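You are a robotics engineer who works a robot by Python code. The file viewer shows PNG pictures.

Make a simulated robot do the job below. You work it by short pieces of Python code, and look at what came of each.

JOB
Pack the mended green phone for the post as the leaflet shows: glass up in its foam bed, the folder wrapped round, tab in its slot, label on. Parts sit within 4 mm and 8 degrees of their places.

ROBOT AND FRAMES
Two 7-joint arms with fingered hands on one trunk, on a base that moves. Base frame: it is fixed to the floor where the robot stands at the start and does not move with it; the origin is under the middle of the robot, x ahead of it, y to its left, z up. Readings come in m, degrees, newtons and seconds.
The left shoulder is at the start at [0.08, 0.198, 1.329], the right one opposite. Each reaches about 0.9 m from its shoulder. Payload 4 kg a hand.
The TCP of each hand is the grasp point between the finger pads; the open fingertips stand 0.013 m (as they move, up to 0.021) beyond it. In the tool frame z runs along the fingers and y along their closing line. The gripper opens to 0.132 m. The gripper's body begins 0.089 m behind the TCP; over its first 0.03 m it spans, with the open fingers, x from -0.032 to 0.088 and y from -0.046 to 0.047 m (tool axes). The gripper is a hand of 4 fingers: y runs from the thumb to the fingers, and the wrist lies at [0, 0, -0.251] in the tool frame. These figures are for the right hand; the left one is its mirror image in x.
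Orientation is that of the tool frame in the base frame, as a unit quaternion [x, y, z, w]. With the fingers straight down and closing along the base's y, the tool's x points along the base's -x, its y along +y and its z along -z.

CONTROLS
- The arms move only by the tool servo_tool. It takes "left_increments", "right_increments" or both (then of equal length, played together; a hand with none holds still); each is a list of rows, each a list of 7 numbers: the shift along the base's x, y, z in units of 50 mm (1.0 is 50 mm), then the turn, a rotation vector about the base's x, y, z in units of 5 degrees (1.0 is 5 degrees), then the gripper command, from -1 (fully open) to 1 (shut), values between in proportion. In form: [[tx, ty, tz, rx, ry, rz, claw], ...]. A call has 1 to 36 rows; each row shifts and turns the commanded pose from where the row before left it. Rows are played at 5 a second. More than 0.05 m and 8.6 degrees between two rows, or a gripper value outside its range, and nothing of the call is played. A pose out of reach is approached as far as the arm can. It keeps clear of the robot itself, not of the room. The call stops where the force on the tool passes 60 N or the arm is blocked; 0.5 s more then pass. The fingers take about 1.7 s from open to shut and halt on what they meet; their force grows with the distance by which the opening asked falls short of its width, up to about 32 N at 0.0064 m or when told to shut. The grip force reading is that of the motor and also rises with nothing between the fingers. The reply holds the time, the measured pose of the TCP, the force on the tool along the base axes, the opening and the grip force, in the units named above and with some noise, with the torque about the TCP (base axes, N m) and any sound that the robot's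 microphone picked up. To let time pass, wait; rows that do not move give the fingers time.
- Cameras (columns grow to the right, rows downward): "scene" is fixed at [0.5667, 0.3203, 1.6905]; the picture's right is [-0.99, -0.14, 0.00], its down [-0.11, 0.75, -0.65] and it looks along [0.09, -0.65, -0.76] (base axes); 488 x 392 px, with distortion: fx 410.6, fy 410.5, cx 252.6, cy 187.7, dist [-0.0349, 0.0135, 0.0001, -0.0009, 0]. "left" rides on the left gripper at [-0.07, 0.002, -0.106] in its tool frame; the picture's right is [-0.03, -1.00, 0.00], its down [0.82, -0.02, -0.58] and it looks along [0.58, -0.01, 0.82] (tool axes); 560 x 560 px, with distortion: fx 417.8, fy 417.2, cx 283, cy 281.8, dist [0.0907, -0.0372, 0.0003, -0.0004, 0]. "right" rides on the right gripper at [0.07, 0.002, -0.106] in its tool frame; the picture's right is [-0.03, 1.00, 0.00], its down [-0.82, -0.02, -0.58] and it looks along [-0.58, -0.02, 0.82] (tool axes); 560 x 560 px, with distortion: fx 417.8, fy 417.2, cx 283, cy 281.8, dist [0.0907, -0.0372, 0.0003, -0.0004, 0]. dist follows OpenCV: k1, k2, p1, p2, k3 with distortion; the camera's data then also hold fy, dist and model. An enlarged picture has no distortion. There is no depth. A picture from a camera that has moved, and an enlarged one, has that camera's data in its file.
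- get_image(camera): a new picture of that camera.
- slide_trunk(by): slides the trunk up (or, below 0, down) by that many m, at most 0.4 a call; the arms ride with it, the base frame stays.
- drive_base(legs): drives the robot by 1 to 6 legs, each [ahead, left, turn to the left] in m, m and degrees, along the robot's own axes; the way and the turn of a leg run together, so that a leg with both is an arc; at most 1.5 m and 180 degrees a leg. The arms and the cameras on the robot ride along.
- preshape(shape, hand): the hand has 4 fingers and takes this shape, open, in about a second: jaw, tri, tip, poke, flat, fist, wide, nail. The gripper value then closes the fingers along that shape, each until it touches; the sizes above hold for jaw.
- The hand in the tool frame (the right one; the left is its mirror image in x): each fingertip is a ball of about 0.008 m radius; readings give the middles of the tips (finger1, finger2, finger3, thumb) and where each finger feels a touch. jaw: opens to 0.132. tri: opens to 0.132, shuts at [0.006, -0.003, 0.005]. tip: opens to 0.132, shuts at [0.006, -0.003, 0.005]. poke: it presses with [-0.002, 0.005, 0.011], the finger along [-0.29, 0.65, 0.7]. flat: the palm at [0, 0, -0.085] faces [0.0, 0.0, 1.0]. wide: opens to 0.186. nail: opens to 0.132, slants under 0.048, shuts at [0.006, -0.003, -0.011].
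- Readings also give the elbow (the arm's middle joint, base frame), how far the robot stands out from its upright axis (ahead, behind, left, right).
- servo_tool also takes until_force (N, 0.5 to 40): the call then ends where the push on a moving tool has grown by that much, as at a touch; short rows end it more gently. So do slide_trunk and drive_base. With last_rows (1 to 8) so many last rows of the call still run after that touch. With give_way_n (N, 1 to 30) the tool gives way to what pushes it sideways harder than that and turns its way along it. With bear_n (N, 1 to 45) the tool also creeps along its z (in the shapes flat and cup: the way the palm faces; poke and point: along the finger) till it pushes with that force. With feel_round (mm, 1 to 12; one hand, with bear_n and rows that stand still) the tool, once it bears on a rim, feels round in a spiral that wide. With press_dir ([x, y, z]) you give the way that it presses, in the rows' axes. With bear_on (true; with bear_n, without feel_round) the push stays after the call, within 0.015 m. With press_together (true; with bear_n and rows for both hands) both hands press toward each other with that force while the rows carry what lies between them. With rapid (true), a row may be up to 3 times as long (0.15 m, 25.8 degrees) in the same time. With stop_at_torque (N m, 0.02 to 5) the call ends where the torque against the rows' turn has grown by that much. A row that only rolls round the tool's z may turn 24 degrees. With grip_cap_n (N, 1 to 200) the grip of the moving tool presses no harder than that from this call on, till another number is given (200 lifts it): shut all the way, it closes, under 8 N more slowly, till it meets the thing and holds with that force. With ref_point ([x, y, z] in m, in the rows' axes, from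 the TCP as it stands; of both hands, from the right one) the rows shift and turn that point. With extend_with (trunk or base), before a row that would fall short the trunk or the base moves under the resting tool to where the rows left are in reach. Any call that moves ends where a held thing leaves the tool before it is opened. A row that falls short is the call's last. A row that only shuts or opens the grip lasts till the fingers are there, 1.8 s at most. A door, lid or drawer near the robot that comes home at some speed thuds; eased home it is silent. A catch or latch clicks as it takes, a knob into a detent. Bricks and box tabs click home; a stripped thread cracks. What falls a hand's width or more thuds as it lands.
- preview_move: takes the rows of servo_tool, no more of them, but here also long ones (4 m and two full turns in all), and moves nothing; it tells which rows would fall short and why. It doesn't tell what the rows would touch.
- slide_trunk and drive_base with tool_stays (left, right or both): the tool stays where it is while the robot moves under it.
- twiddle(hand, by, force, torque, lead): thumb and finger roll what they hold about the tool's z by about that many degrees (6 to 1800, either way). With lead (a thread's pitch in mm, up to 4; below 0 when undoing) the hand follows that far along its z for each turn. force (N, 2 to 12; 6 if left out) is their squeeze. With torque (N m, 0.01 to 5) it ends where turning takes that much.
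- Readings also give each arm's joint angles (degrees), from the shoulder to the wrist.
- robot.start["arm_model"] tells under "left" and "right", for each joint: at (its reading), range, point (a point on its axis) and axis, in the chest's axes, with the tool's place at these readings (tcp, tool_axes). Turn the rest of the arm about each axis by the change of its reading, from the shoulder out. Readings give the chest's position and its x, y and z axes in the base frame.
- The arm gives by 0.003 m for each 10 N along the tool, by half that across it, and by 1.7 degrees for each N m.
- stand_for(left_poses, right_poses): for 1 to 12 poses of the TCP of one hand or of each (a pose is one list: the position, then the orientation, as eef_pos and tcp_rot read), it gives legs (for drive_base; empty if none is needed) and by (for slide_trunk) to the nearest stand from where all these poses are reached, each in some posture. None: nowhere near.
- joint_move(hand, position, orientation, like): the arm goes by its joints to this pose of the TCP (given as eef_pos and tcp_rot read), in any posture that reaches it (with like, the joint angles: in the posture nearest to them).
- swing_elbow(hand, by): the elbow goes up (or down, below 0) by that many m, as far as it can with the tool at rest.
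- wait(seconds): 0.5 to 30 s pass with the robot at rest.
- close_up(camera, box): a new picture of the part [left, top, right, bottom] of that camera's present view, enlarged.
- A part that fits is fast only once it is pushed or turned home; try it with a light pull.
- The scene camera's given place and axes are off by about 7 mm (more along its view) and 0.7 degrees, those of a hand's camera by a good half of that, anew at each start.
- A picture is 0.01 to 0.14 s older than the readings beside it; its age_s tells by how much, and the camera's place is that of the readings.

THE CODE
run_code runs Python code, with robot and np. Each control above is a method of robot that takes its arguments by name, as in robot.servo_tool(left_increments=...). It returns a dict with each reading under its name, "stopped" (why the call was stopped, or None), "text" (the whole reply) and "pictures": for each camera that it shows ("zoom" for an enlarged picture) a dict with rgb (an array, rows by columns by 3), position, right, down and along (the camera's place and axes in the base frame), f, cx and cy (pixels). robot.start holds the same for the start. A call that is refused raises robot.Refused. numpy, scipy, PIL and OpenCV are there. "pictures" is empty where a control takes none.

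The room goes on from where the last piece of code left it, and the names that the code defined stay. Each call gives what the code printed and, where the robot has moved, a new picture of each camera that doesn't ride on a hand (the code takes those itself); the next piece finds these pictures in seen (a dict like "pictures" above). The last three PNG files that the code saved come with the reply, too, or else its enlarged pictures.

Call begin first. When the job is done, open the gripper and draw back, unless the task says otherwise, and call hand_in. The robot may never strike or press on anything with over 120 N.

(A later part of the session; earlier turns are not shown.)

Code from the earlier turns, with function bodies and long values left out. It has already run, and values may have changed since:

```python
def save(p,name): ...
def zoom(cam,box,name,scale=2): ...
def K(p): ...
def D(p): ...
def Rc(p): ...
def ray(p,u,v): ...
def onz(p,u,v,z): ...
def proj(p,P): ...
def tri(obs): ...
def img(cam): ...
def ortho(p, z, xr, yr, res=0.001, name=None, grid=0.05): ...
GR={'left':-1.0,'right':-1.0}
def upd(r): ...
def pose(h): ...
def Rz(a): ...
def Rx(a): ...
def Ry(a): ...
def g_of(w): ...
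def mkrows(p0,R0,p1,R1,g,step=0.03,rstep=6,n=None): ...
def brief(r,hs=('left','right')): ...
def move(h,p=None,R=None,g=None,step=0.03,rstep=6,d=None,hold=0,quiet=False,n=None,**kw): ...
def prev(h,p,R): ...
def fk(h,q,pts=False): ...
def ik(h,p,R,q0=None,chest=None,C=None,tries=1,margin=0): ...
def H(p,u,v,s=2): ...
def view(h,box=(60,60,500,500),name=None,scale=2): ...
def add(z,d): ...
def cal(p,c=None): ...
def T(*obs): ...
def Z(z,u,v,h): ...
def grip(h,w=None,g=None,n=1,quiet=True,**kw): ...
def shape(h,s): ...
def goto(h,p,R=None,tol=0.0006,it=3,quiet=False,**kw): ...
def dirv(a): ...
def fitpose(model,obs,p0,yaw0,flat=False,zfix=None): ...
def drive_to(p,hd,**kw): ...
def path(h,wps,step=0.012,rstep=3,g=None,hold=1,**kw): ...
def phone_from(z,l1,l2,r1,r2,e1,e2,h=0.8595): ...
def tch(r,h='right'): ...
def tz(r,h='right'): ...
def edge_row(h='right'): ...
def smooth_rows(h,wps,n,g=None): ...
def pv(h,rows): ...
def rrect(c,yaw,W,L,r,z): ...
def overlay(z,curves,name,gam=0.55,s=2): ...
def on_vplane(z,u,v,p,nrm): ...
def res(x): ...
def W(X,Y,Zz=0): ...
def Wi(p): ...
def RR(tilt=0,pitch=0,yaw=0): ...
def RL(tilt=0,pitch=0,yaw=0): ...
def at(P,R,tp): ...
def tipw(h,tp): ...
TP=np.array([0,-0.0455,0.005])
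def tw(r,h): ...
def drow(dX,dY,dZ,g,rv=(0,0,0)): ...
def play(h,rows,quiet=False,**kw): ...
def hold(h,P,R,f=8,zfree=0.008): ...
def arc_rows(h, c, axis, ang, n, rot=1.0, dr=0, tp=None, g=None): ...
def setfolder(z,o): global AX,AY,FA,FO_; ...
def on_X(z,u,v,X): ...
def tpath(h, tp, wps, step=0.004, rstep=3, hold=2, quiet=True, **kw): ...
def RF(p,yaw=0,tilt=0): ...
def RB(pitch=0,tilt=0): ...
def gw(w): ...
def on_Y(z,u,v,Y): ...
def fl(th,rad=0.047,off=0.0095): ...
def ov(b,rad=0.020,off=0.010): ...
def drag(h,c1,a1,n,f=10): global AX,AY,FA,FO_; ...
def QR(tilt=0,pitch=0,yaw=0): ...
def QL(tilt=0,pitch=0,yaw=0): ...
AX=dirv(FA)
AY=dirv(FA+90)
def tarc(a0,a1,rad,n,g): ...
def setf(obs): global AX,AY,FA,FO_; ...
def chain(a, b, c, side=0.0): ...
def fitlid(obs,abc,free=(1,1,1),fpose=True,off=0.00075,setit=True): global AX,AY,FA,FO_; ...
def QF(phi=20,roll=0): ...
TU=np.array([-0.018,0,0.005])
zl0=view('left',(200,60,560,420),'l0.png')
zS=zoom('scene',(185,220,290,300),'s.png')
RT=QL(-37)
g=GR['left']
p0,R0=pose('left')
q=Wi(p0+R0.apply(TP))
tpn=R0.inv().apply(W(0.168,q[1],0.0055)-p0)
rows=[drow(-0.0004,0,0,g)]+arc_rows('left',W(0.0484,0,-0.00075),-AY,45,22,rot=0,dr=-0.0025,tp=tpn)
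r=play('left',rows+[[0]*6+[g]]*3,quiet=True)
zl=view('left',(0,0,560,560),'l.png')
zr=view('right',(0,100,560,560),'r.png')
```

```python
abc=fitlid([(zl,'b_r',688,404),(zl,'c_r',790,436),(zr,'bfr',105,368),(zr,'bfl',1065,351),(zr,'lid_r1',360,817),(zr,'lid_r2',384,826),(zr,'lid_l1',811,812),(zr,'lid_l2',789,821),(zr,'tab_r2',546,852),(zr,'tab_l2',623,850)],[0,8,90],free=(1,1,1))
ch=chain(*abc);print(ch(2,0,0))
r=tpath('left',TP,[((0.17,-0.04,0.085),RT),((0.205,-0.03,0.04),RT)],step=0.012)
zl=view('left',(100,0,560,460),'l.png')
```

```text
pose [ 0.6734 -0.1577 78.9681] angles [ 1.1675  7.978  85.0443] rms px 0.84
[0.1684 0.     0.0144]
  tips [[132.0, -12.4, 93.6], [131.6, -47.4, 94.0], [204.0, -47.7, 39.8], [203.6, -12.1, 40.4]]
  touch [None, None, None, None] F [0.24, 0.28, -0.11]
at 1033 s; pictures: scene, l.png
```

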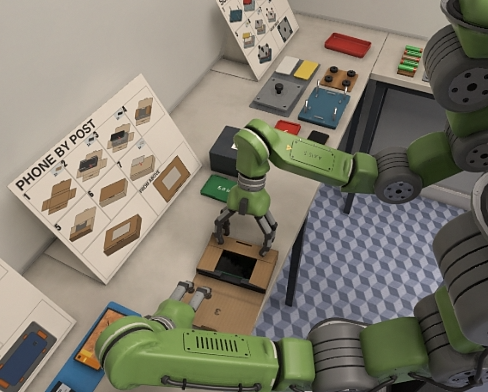

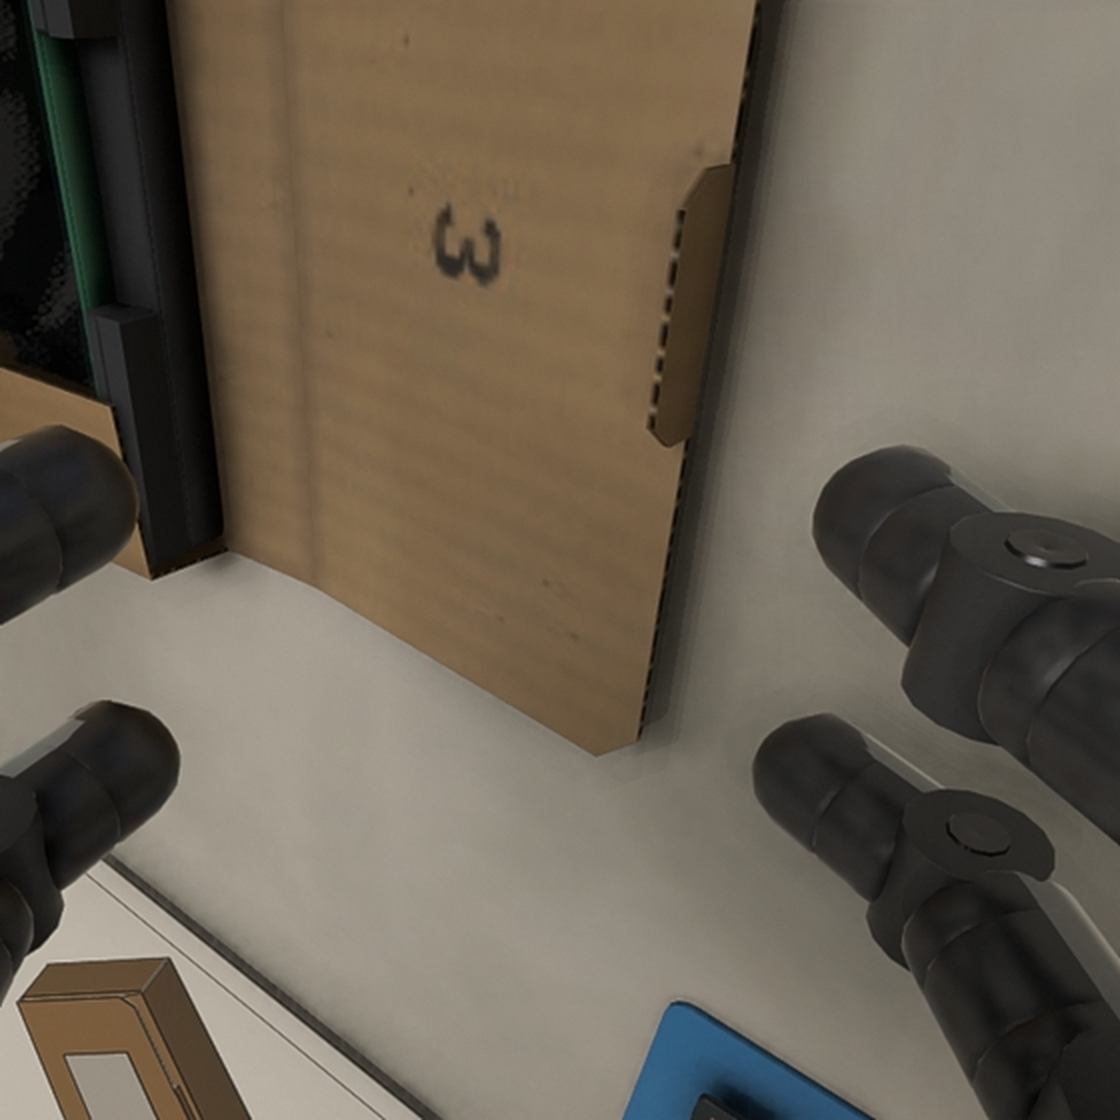

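```python
r=tpath('left',TP,[((0.195,-0.049,0.02),RT),((0.184,-0.049,0.0105),RT)],step=0.005,until_force=2)
r=tpath('left',TP,[((0.179,-0.049,0.0092),RT)],step=0.002,until_force=2)
r=tpath('left',TP,[((0.172,-0.049,0.0095),RT)],step=0.001,until_force=4)
r=tpath('left',TP,[((0.167,-0.049,0.012),RT)],step=0.001,until_force=4)
zl=view('left',(200,100,560,460),'l.png')
```

```text
tips [[111.9, -29.4, 64.3], [111.6, -64.4, 64.8], [183.3, -64.8, 9.8], [183.0, -29.2, 10.3]]
  touch [None, None, None, None] F [0.29, -0.1, 0.34]
  tips [[106.2, -33.7, 64.2], [106.2, -68.7, 64.6], [178.4, -68.1, 10.2], [177.7, -32.5, 10.9]]
  touch [None, None, None, None] F [-0.19, -0.08, 0.06]
  tips [[99.9, -30.5, 63.9], [99.6, -65.5, 64.5], [171.6, -65.9, 9.9], [171.2, -30.3, 10.3]]
  touch [None, None, None, None] F [0.24, 0.13, -0.22]
  tips [[93.6, -32.5, 63.7], [93.3, -67.5, 64.3], [165.4, -68.0, 9.7], [164.9, -32.4, 10.1]]
  touch [None, None, None, None] F [-0.09, 0.07, -0.08]
at 1042 s; pictures: scene, l.png
```

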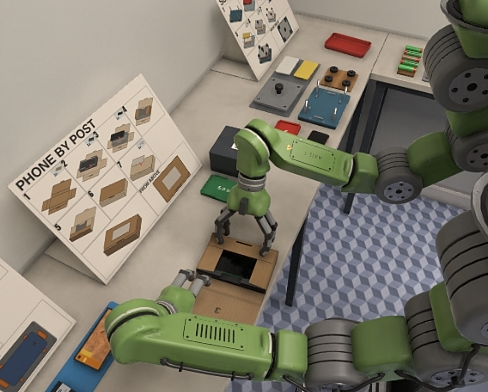

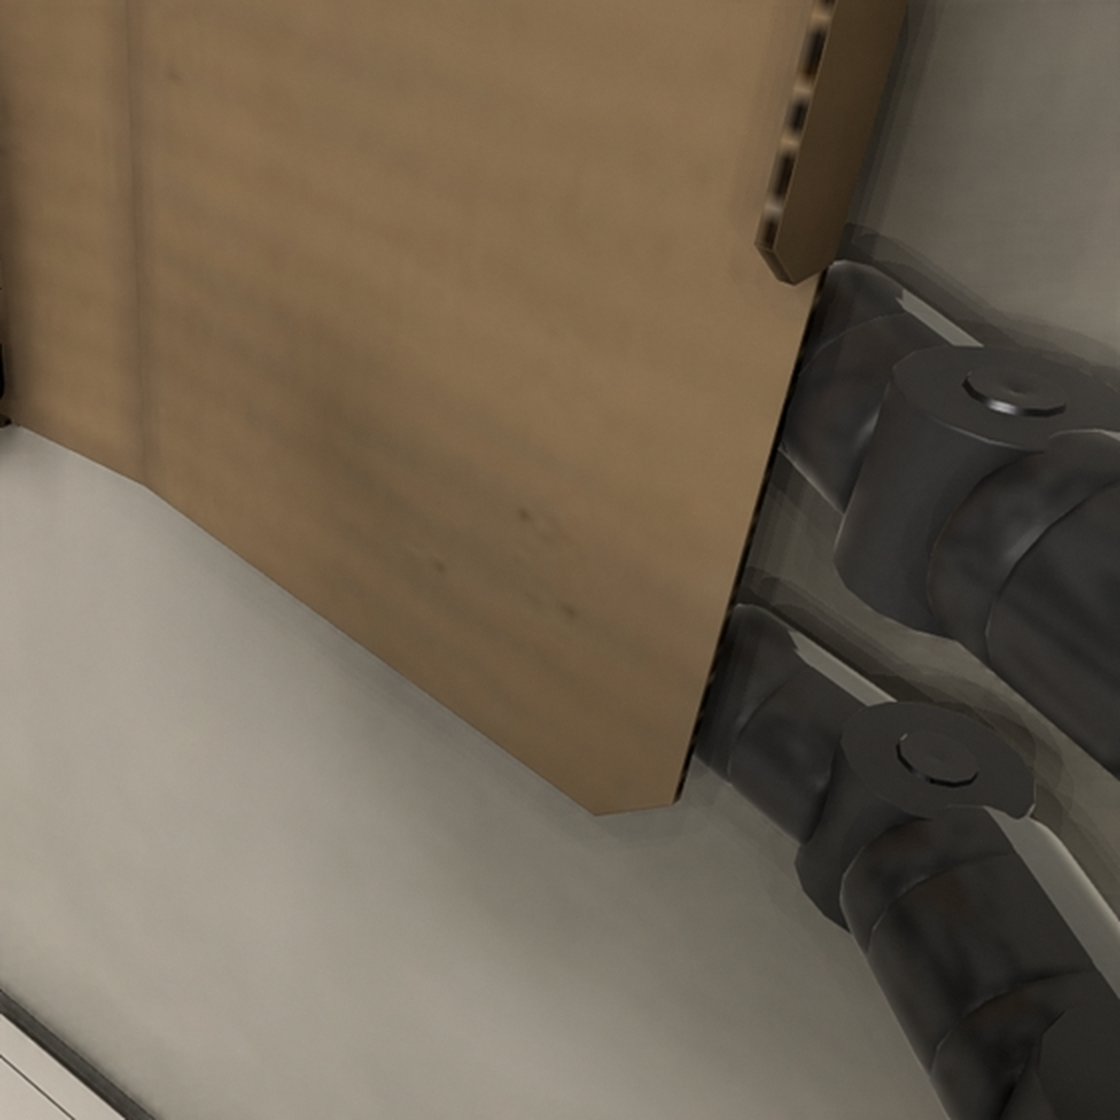

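```python
def bc(a,b,s=0.078,Y=-0.049,off=-0.009): return tuple(chain(a,b,0)(1,s,Y,off))
wps=[(bc(a,b,s),RT) for a,b,s in ((8,14,0.084),(15,20,0.080),(24,25,0.078),(35,26,0.078),(47,26,0.078),(60,26,0.078))]
print([np.round(w[0],3) for w in wps])
r=tpath('left',TP,wps,step=0.004,until_force=5);tw(r,'right');print(r['stopped'])
zl=view('left',(0,0,560,560),'l.png')
zr=view('right',(0,100,560,560),'r.png')
```

```text
[array([ 0.159, -0.049,  0.027]), array([ 0.148, -0.049,  0.046]), array([ 0.134, -0.049,  0.064]), array([ 0.119, -0.049,  0.08 ]), array([ 0.1  , -0.049,  0.093]), array([ 0.078, -0.049,  0.102])]
  tips [[7.4, -29.8, 158.2], [7.0, -64.8, 158.5], [79.5, -65.1, 103.4], [79.4, -28.4, 104.5]]
  touch [None, None, None, [72.3, -29.4, 105.0]] F [0.05, 0.3, -0.22]
  tips [[-63.7, 50.0, 22.8], [-30.2, 49.6, 35.8], [-29.7, -51.1, 35.4], [-63.8, -51.3, 22.3]]
  touch [None, [-30.7, 52.4, 25.7], [-30.2, -54.7, 25.6], None] F [-0.7, -2.42, 10.65]
None
at 1051 s; pictures: scene, l.png, r.png
```

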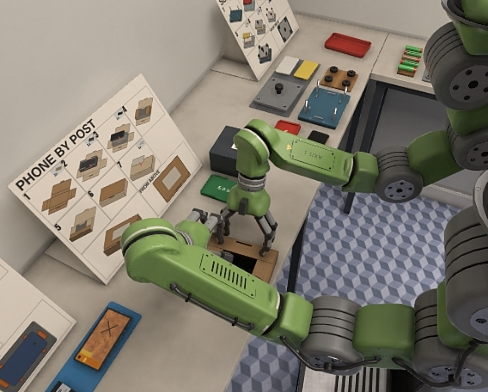

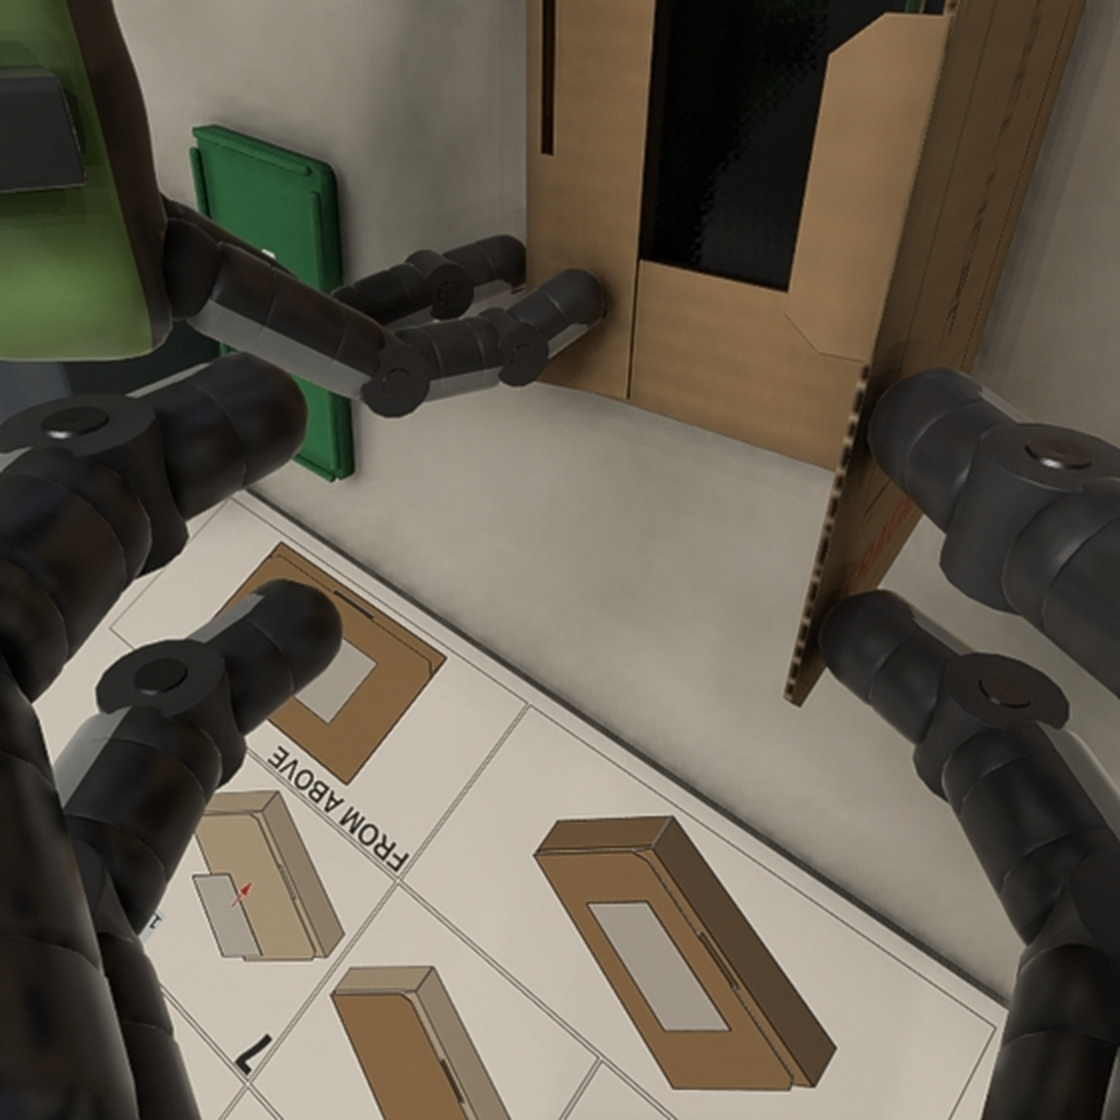

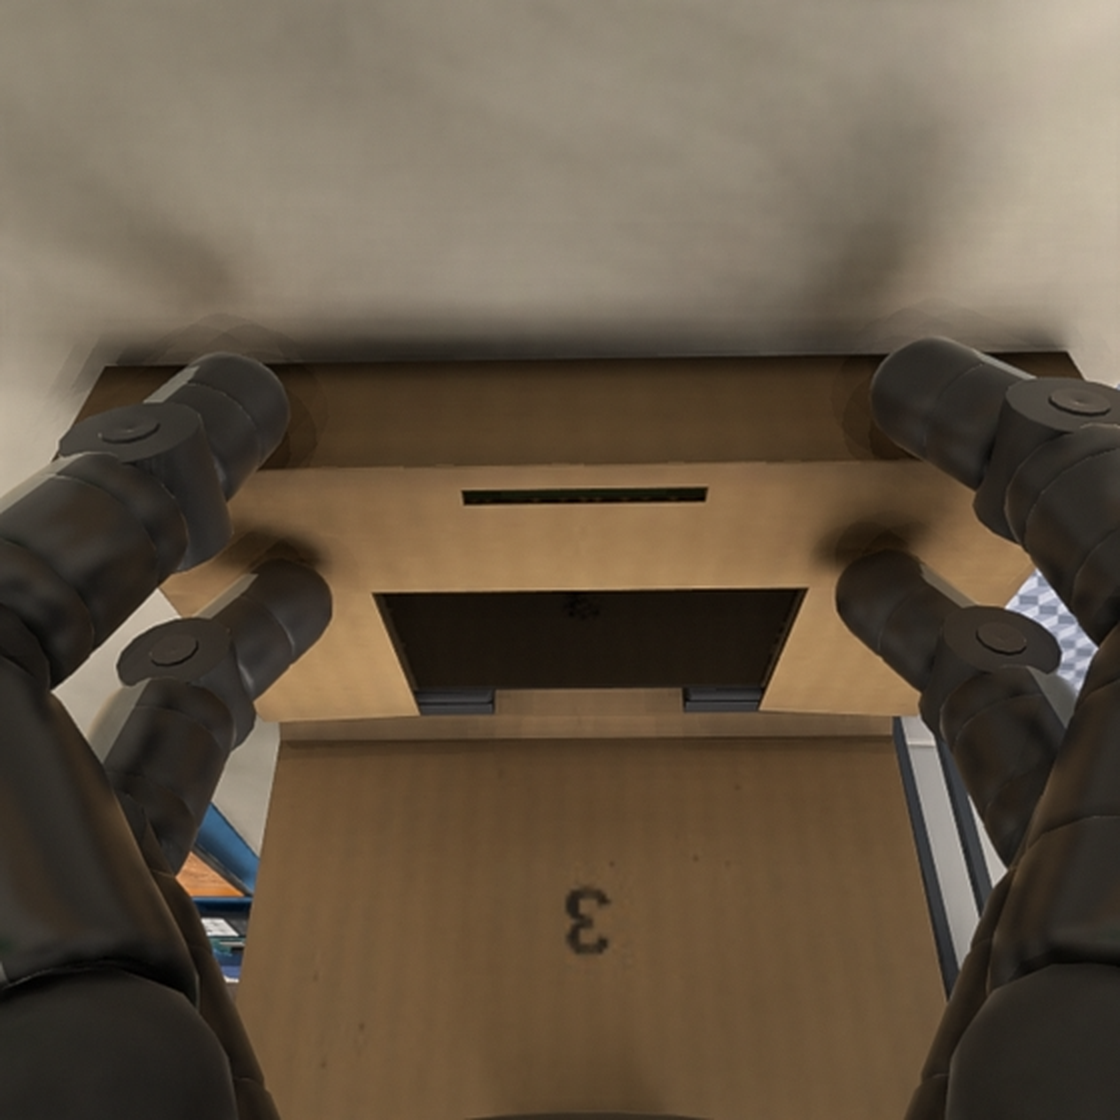

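```python
wps=[(bc(a,b,0.078),RT) for a,b in ((70,26),(78,27))]
r=tpath('left',TP,wps,step=0.004,until_force=3);tw(r,'right');print(r['stopped'])
wps=[(bc(a,b,0.078),RT) for a,b in ((66,18),(54,9))]+[((0.135,-0.03,0.088),RT)]
r=tpath('left',TP,wps,step=0.008)
zl=view('left',(0,0,560,560),'l.png')
zr=view('right',(0,100,560,560),'r.png')
```

```text
tips [[-31.0, -31.1, 161.9], [-31.3, -66.1, 162.4], [41.4, -66.8, 107.5], [42.3, -29.7, 108.0]]
  touch [None, None, [34.0, -66.2, 105.0], None] F [0.06, 0.5, 0.13]
  tips [[-63.7, 50.1, 22.6], [-30.2, 49.7, 35.6], [-29.5, -50.7, 34.5], [-63.8, -51.2, 22.5]]
  touch [None, [-30.5, 52.7, 25.8], [-29.8, -54.0, 26.2], None] F [-0.6, -0.35, 9.73]
None
  tips [[64.2, -13.9, 141.1], [63.9, -48.9, 141.7], [136.5, -49.5, 86.7], [137.4, -12.4, 87.2]]
  touch [None, None, None, None] F [-0.44, -0.19, 0.05]
at 1058 s; pictures: scene, l.png, r.png
```

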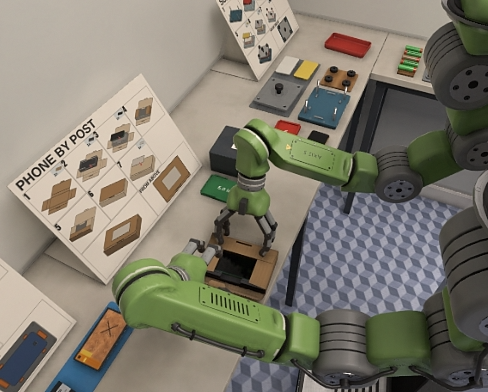

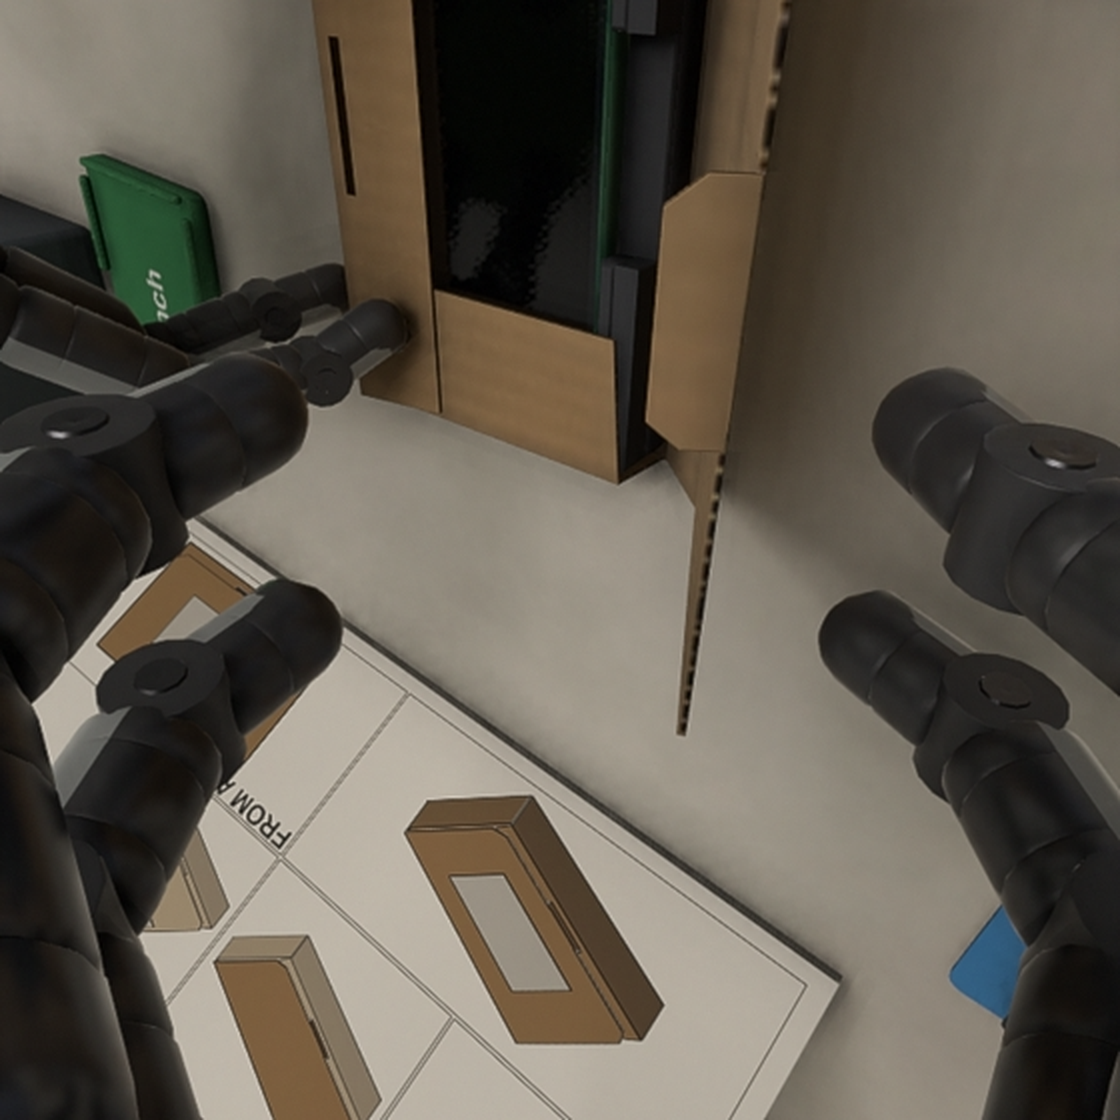

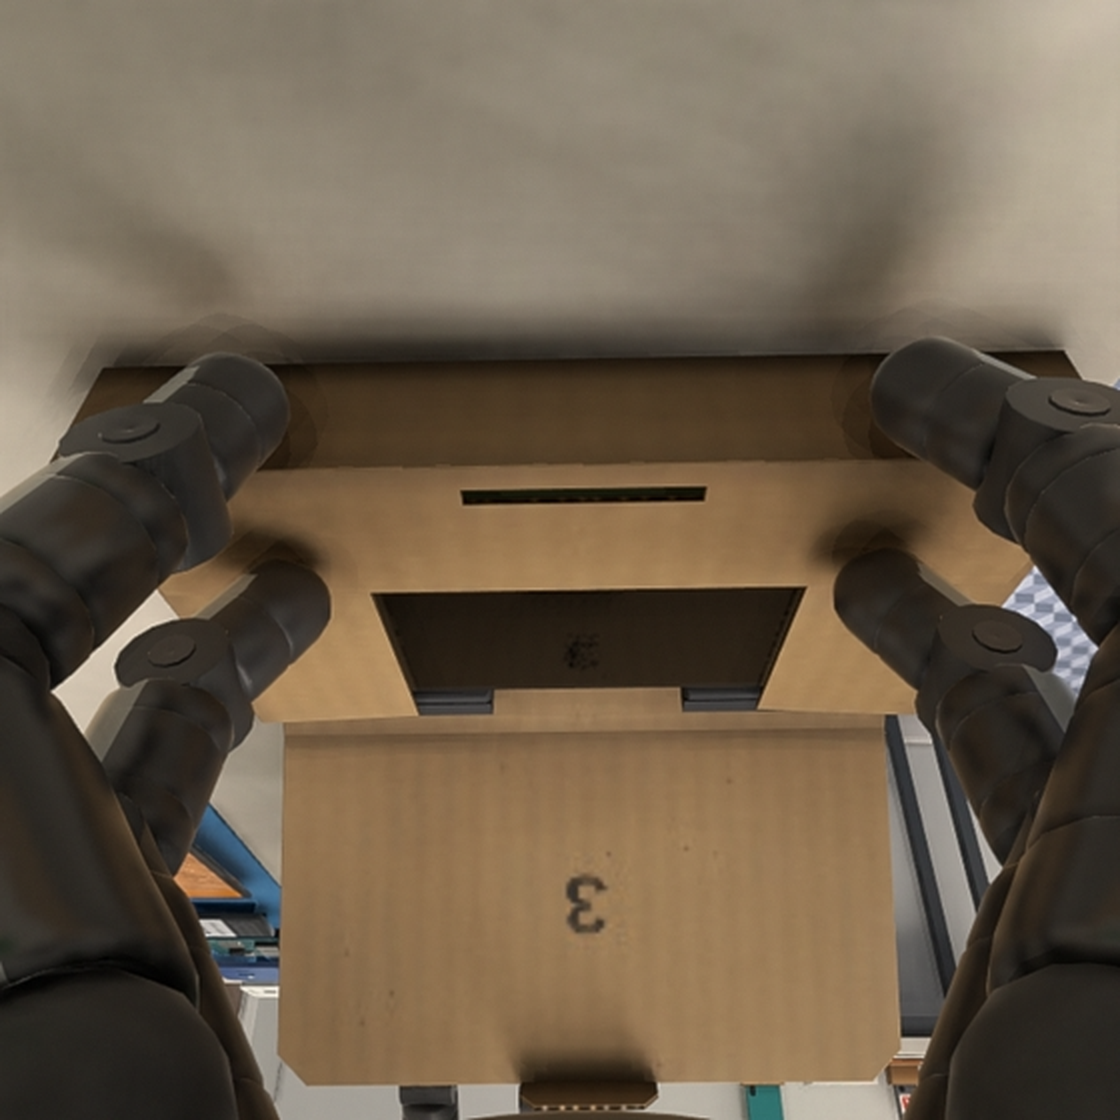

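```python
abc=fitlid([(zr,'bfr',104,367),(zr,'bfl',1064,351),(zr,'c_r',285,736),(zr,'c_l',884,729),(zr,'lid_r1',279,1055),(zr,'lid_r2',305,1084),(zr,'lid_l1',899,1050),(zr,'lid_l2',873,1081),(zl,'b_r',665,459),(zl,'c_r',695,507),(zl,'lid_r2',681,728),(zl,'tab_r2',646,422),(zl,'tab_l2',664,206),(zl,'tab_l0',761,174),(zl,'tab_r0',722,451)],[55,12,88],free=(1,1,1))
ch=chain(*abc);print(ch(2,0,0))
```

```text
pose [ 0.6738 -0.1588 78.5497] angles [37.074  27.3414 75.6262] rms px 1.96
[0.1117 0.     0.0996]
at 1058 s; pictures: none, as the robot has not moved
```

```python
TL=np.array([0,0.0455,0.005]);RT=QL(-36)
r=tpath('left',TL,[((0.10,-0.015,0.142),RT),((0.145,0,0.135),RT),((0.14,0,0.085),RT)],step=0.012)
wps=[(bc(a,b,0.076,0,-0.010),RT) for a,b in ((37,27),(45,36),(54,44),(60,50),(63,60))]
print([np.round(w[0],3) for w in wps])
r=tpath('left',TL,wps,step=0.004,until_force=3);tw(r,'right');print(r['stopped'])
zl=view('left',(0,0,560,560),'l.png')
zr=view('right',(0,100,560,560),'r.png')
```

```text
tips [[139.3, 18.1, 83.7], [138.9, -16.9, 83.9], [212.7, -17.0, 30.4], [213.6, 20.1, 31.3]]
  touch [None, None, None, None] F [0.03, 0.35, -0.14]
[array([0.115, 0.   , 0.081]), array([0.091, 0.   , 0.094]), array([0.065, 0.   , 0.1  ]), array([0.047, 0.   , 0.1  ]), array([0.029, 0.   , 0.095])]
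  tips [[31.1, 16.6, 95.4], [30.2, -18.0, 94.7], [104.5, -18.4, 41.9], [105.1, 18.7, 42.6]]
  touch [None, [24.1, -19.6, 88.6], None, None] F [0.23, 0.93, 0.12]
  tips [[-62.9, 50.1, 22.8], [-29.4, 51.4, 35.5], [-27.7, -52.2, 36.7], [-62.2, -51.2, 22.3]]
  touch [None, [-29.8, 52.3, 25.3], [-28.4, -53.7, 26.4], None] F [-0.01, -0.11, 11.06]
None
at 1069 s; pictures: scene, l.png, r.png
```

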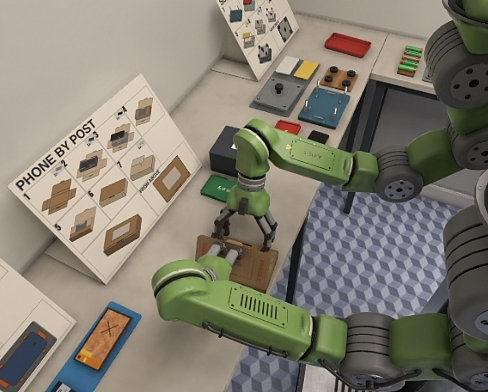

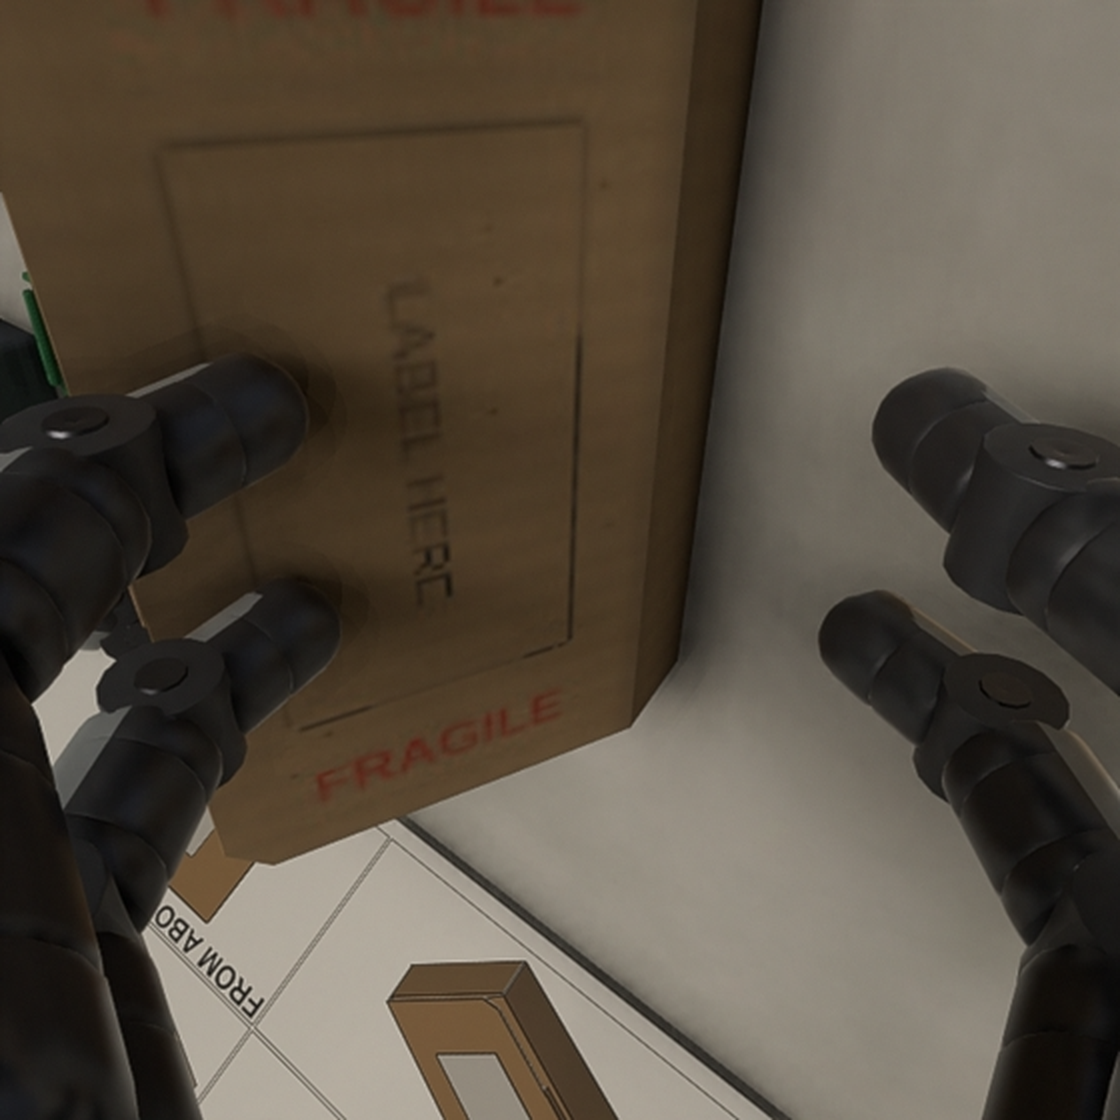

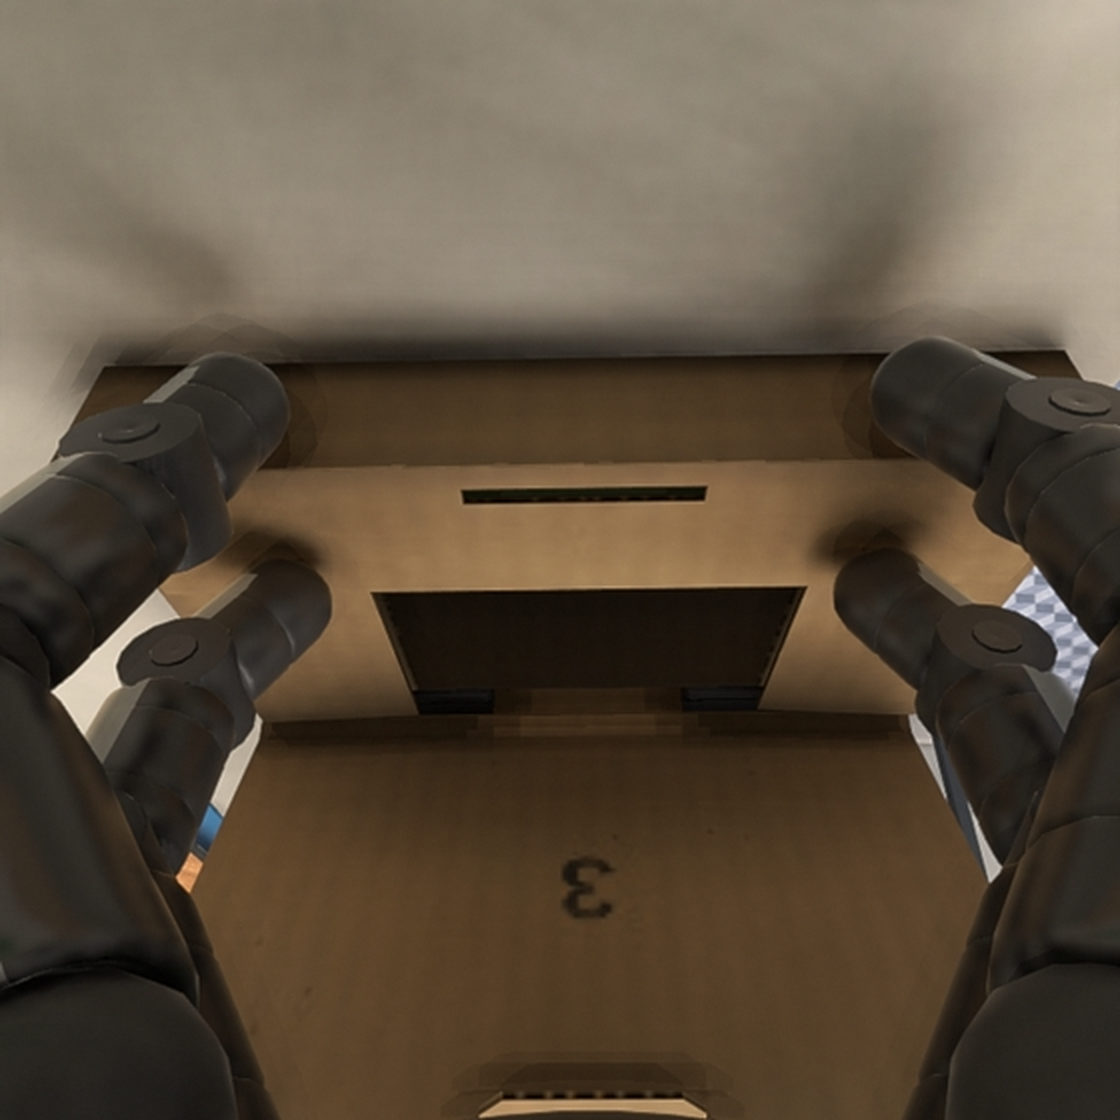

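```python
abc=fitlid([(zr,'bfr',104,367),(zr,'bfl',1065,350),(zl,'b_r',679,660),(zl,'c_r',632,725),(zl,'lid_r1',275,864),(zl,'lid_r2',225,855)],[75,50,85],free=(1,1,0),off=-0.00075,setit=False)
print('frame',[chain(*abc)(1,0,0)])
RQ=QF(15)
r=tpath('right',TU,[((-0.031,0,0.042),QF(20)),((-0.042,0,0.050),QF(20)),((-0.058,0,0.056),QF(18)),((-0.078,0,0.045),RQ),((-0.076,0,0.024),RQ)],step=0.004);tw(r,'left')
r=tpath('right',TU,[((-0.068,0,0.022),RQ)],step=0.002,until_force=1.5)
zr=view('right',(0,100,560,560),'r.png')
zS=zoom('scene',(170,200,310,340),'s.png')
```

```text
pose [ 0.6737 -0.158  79.0039] angles [78.9768 38.0112 85.    ] rms px 1.53
frame [array([0.0541, 0.    , 0.0287])]
  tips [[-111.3, 52.1, 9.4], [-77.3, 51.8, 19.1], [-76.1, -50.5, 20.3], [-112.0, -49.2, 9.7]]
  touch [None, None, None, None] F [-0.31, -0.18, -0.27]
  tips [[31.1, 16.3, 95.2], [31.4, -19.2, 95.1], [104.4, -18.7, 41.7], [105.1, 18.4, 42.4]]
  touch [None, None, None, None] F [0.26, 0.49, 0.42]
  tips [[-104.5, 49.4, 12.0], [-70.5, 49.0, 21.9], [-69.3, -53.3, 21.9], [-105.1, -51.9, 11.1]]
  touch [None, None, None, None] F [0.13, 0.12, -0.04]
at 1076 s; pictures: scene, r.png, s.png
```

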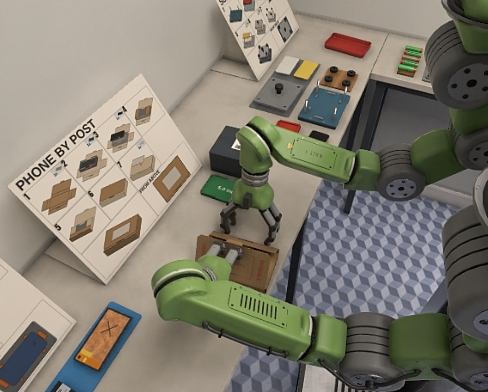

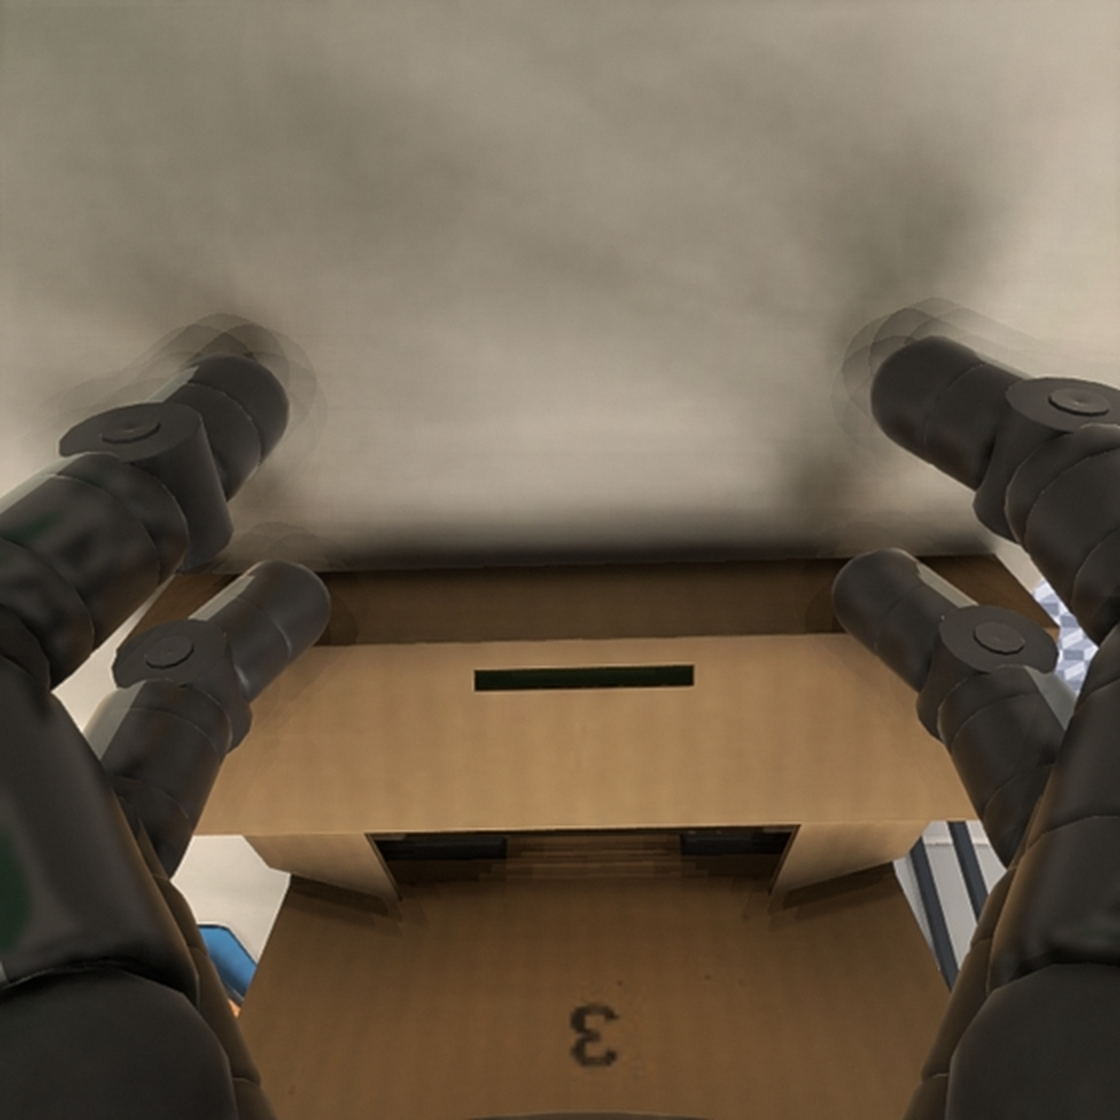

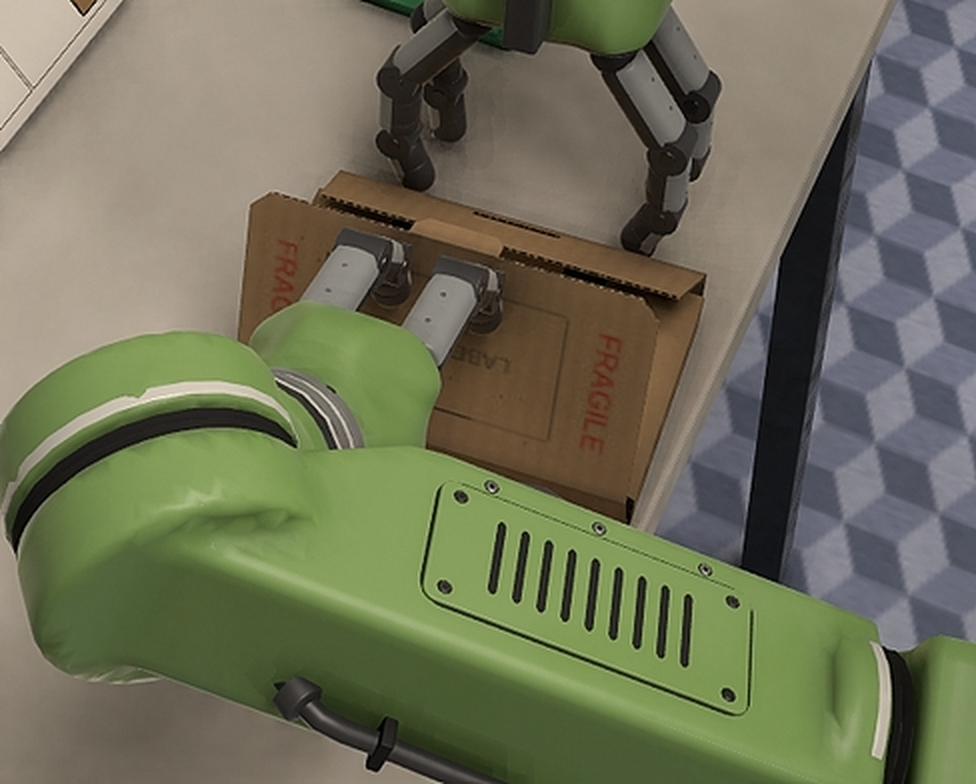

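```python
r=tpath('left',TP,[((0.087,0,0.035),RT),((0.073,0,0.028),RT),((0.064,0,0.023),RT)],step=0.003,until_force=3);tw(r,'right');print(r['stopped'])
zr=view('right',(0,100,560,560),'r.png')
r=tpath('right',TU,[((-0.063,0,0.022),RQ)],step=0.001,until_force=3);tw(r,'left');print(r['stopped'])
zr2=view('right',(0,100,560,560),'r2.png')
zl=view('left',(0,0,560,560),'l.png')
```

```text
tips [[-11.2, 17.4, 78.0], [-10.0, -18.3, 77.4], [64.0, -18.2, 23.8], [64.9, 18.9, 24.4]]
  touch [[-17.8, 18.5, 71.3], None, None, None] F [-0.1, 0.26, 0.9]
  tips [[-104.7, 49.4, 12.0], [-70.7, 49.0, 21.9], [-70.3, -52.1, 20.0], [-105.3, -51.9, 11.1]]
  touch [None, None, None, None] F [0.05, -0.22, -0.21]
None
  tips [[-95.6, 50.2, 12.8], [-61.6, 49.9, 22.7], [-61.0, -50.9, 21.2], [-96.4, -51.1, 12.5]]
  touch [None, [-53.8, 49.9, 23.8], [-53.6, -51.4, 24.0], None] F [0.2, -1.25, 0.33]
  tips [[-9.3, 18.4, 76.8], [-10.1, -18.4, 77.1], [64.0, -18.2, 23.6], [64.8, 18.9, 24.3]]
  touch [None, [-17.0, -19.0, 71.5], None, None] F [0.16, 0.56, 0.47]
None
at 1085 s; pictures: scene, r.png, r2.png, l.png
```

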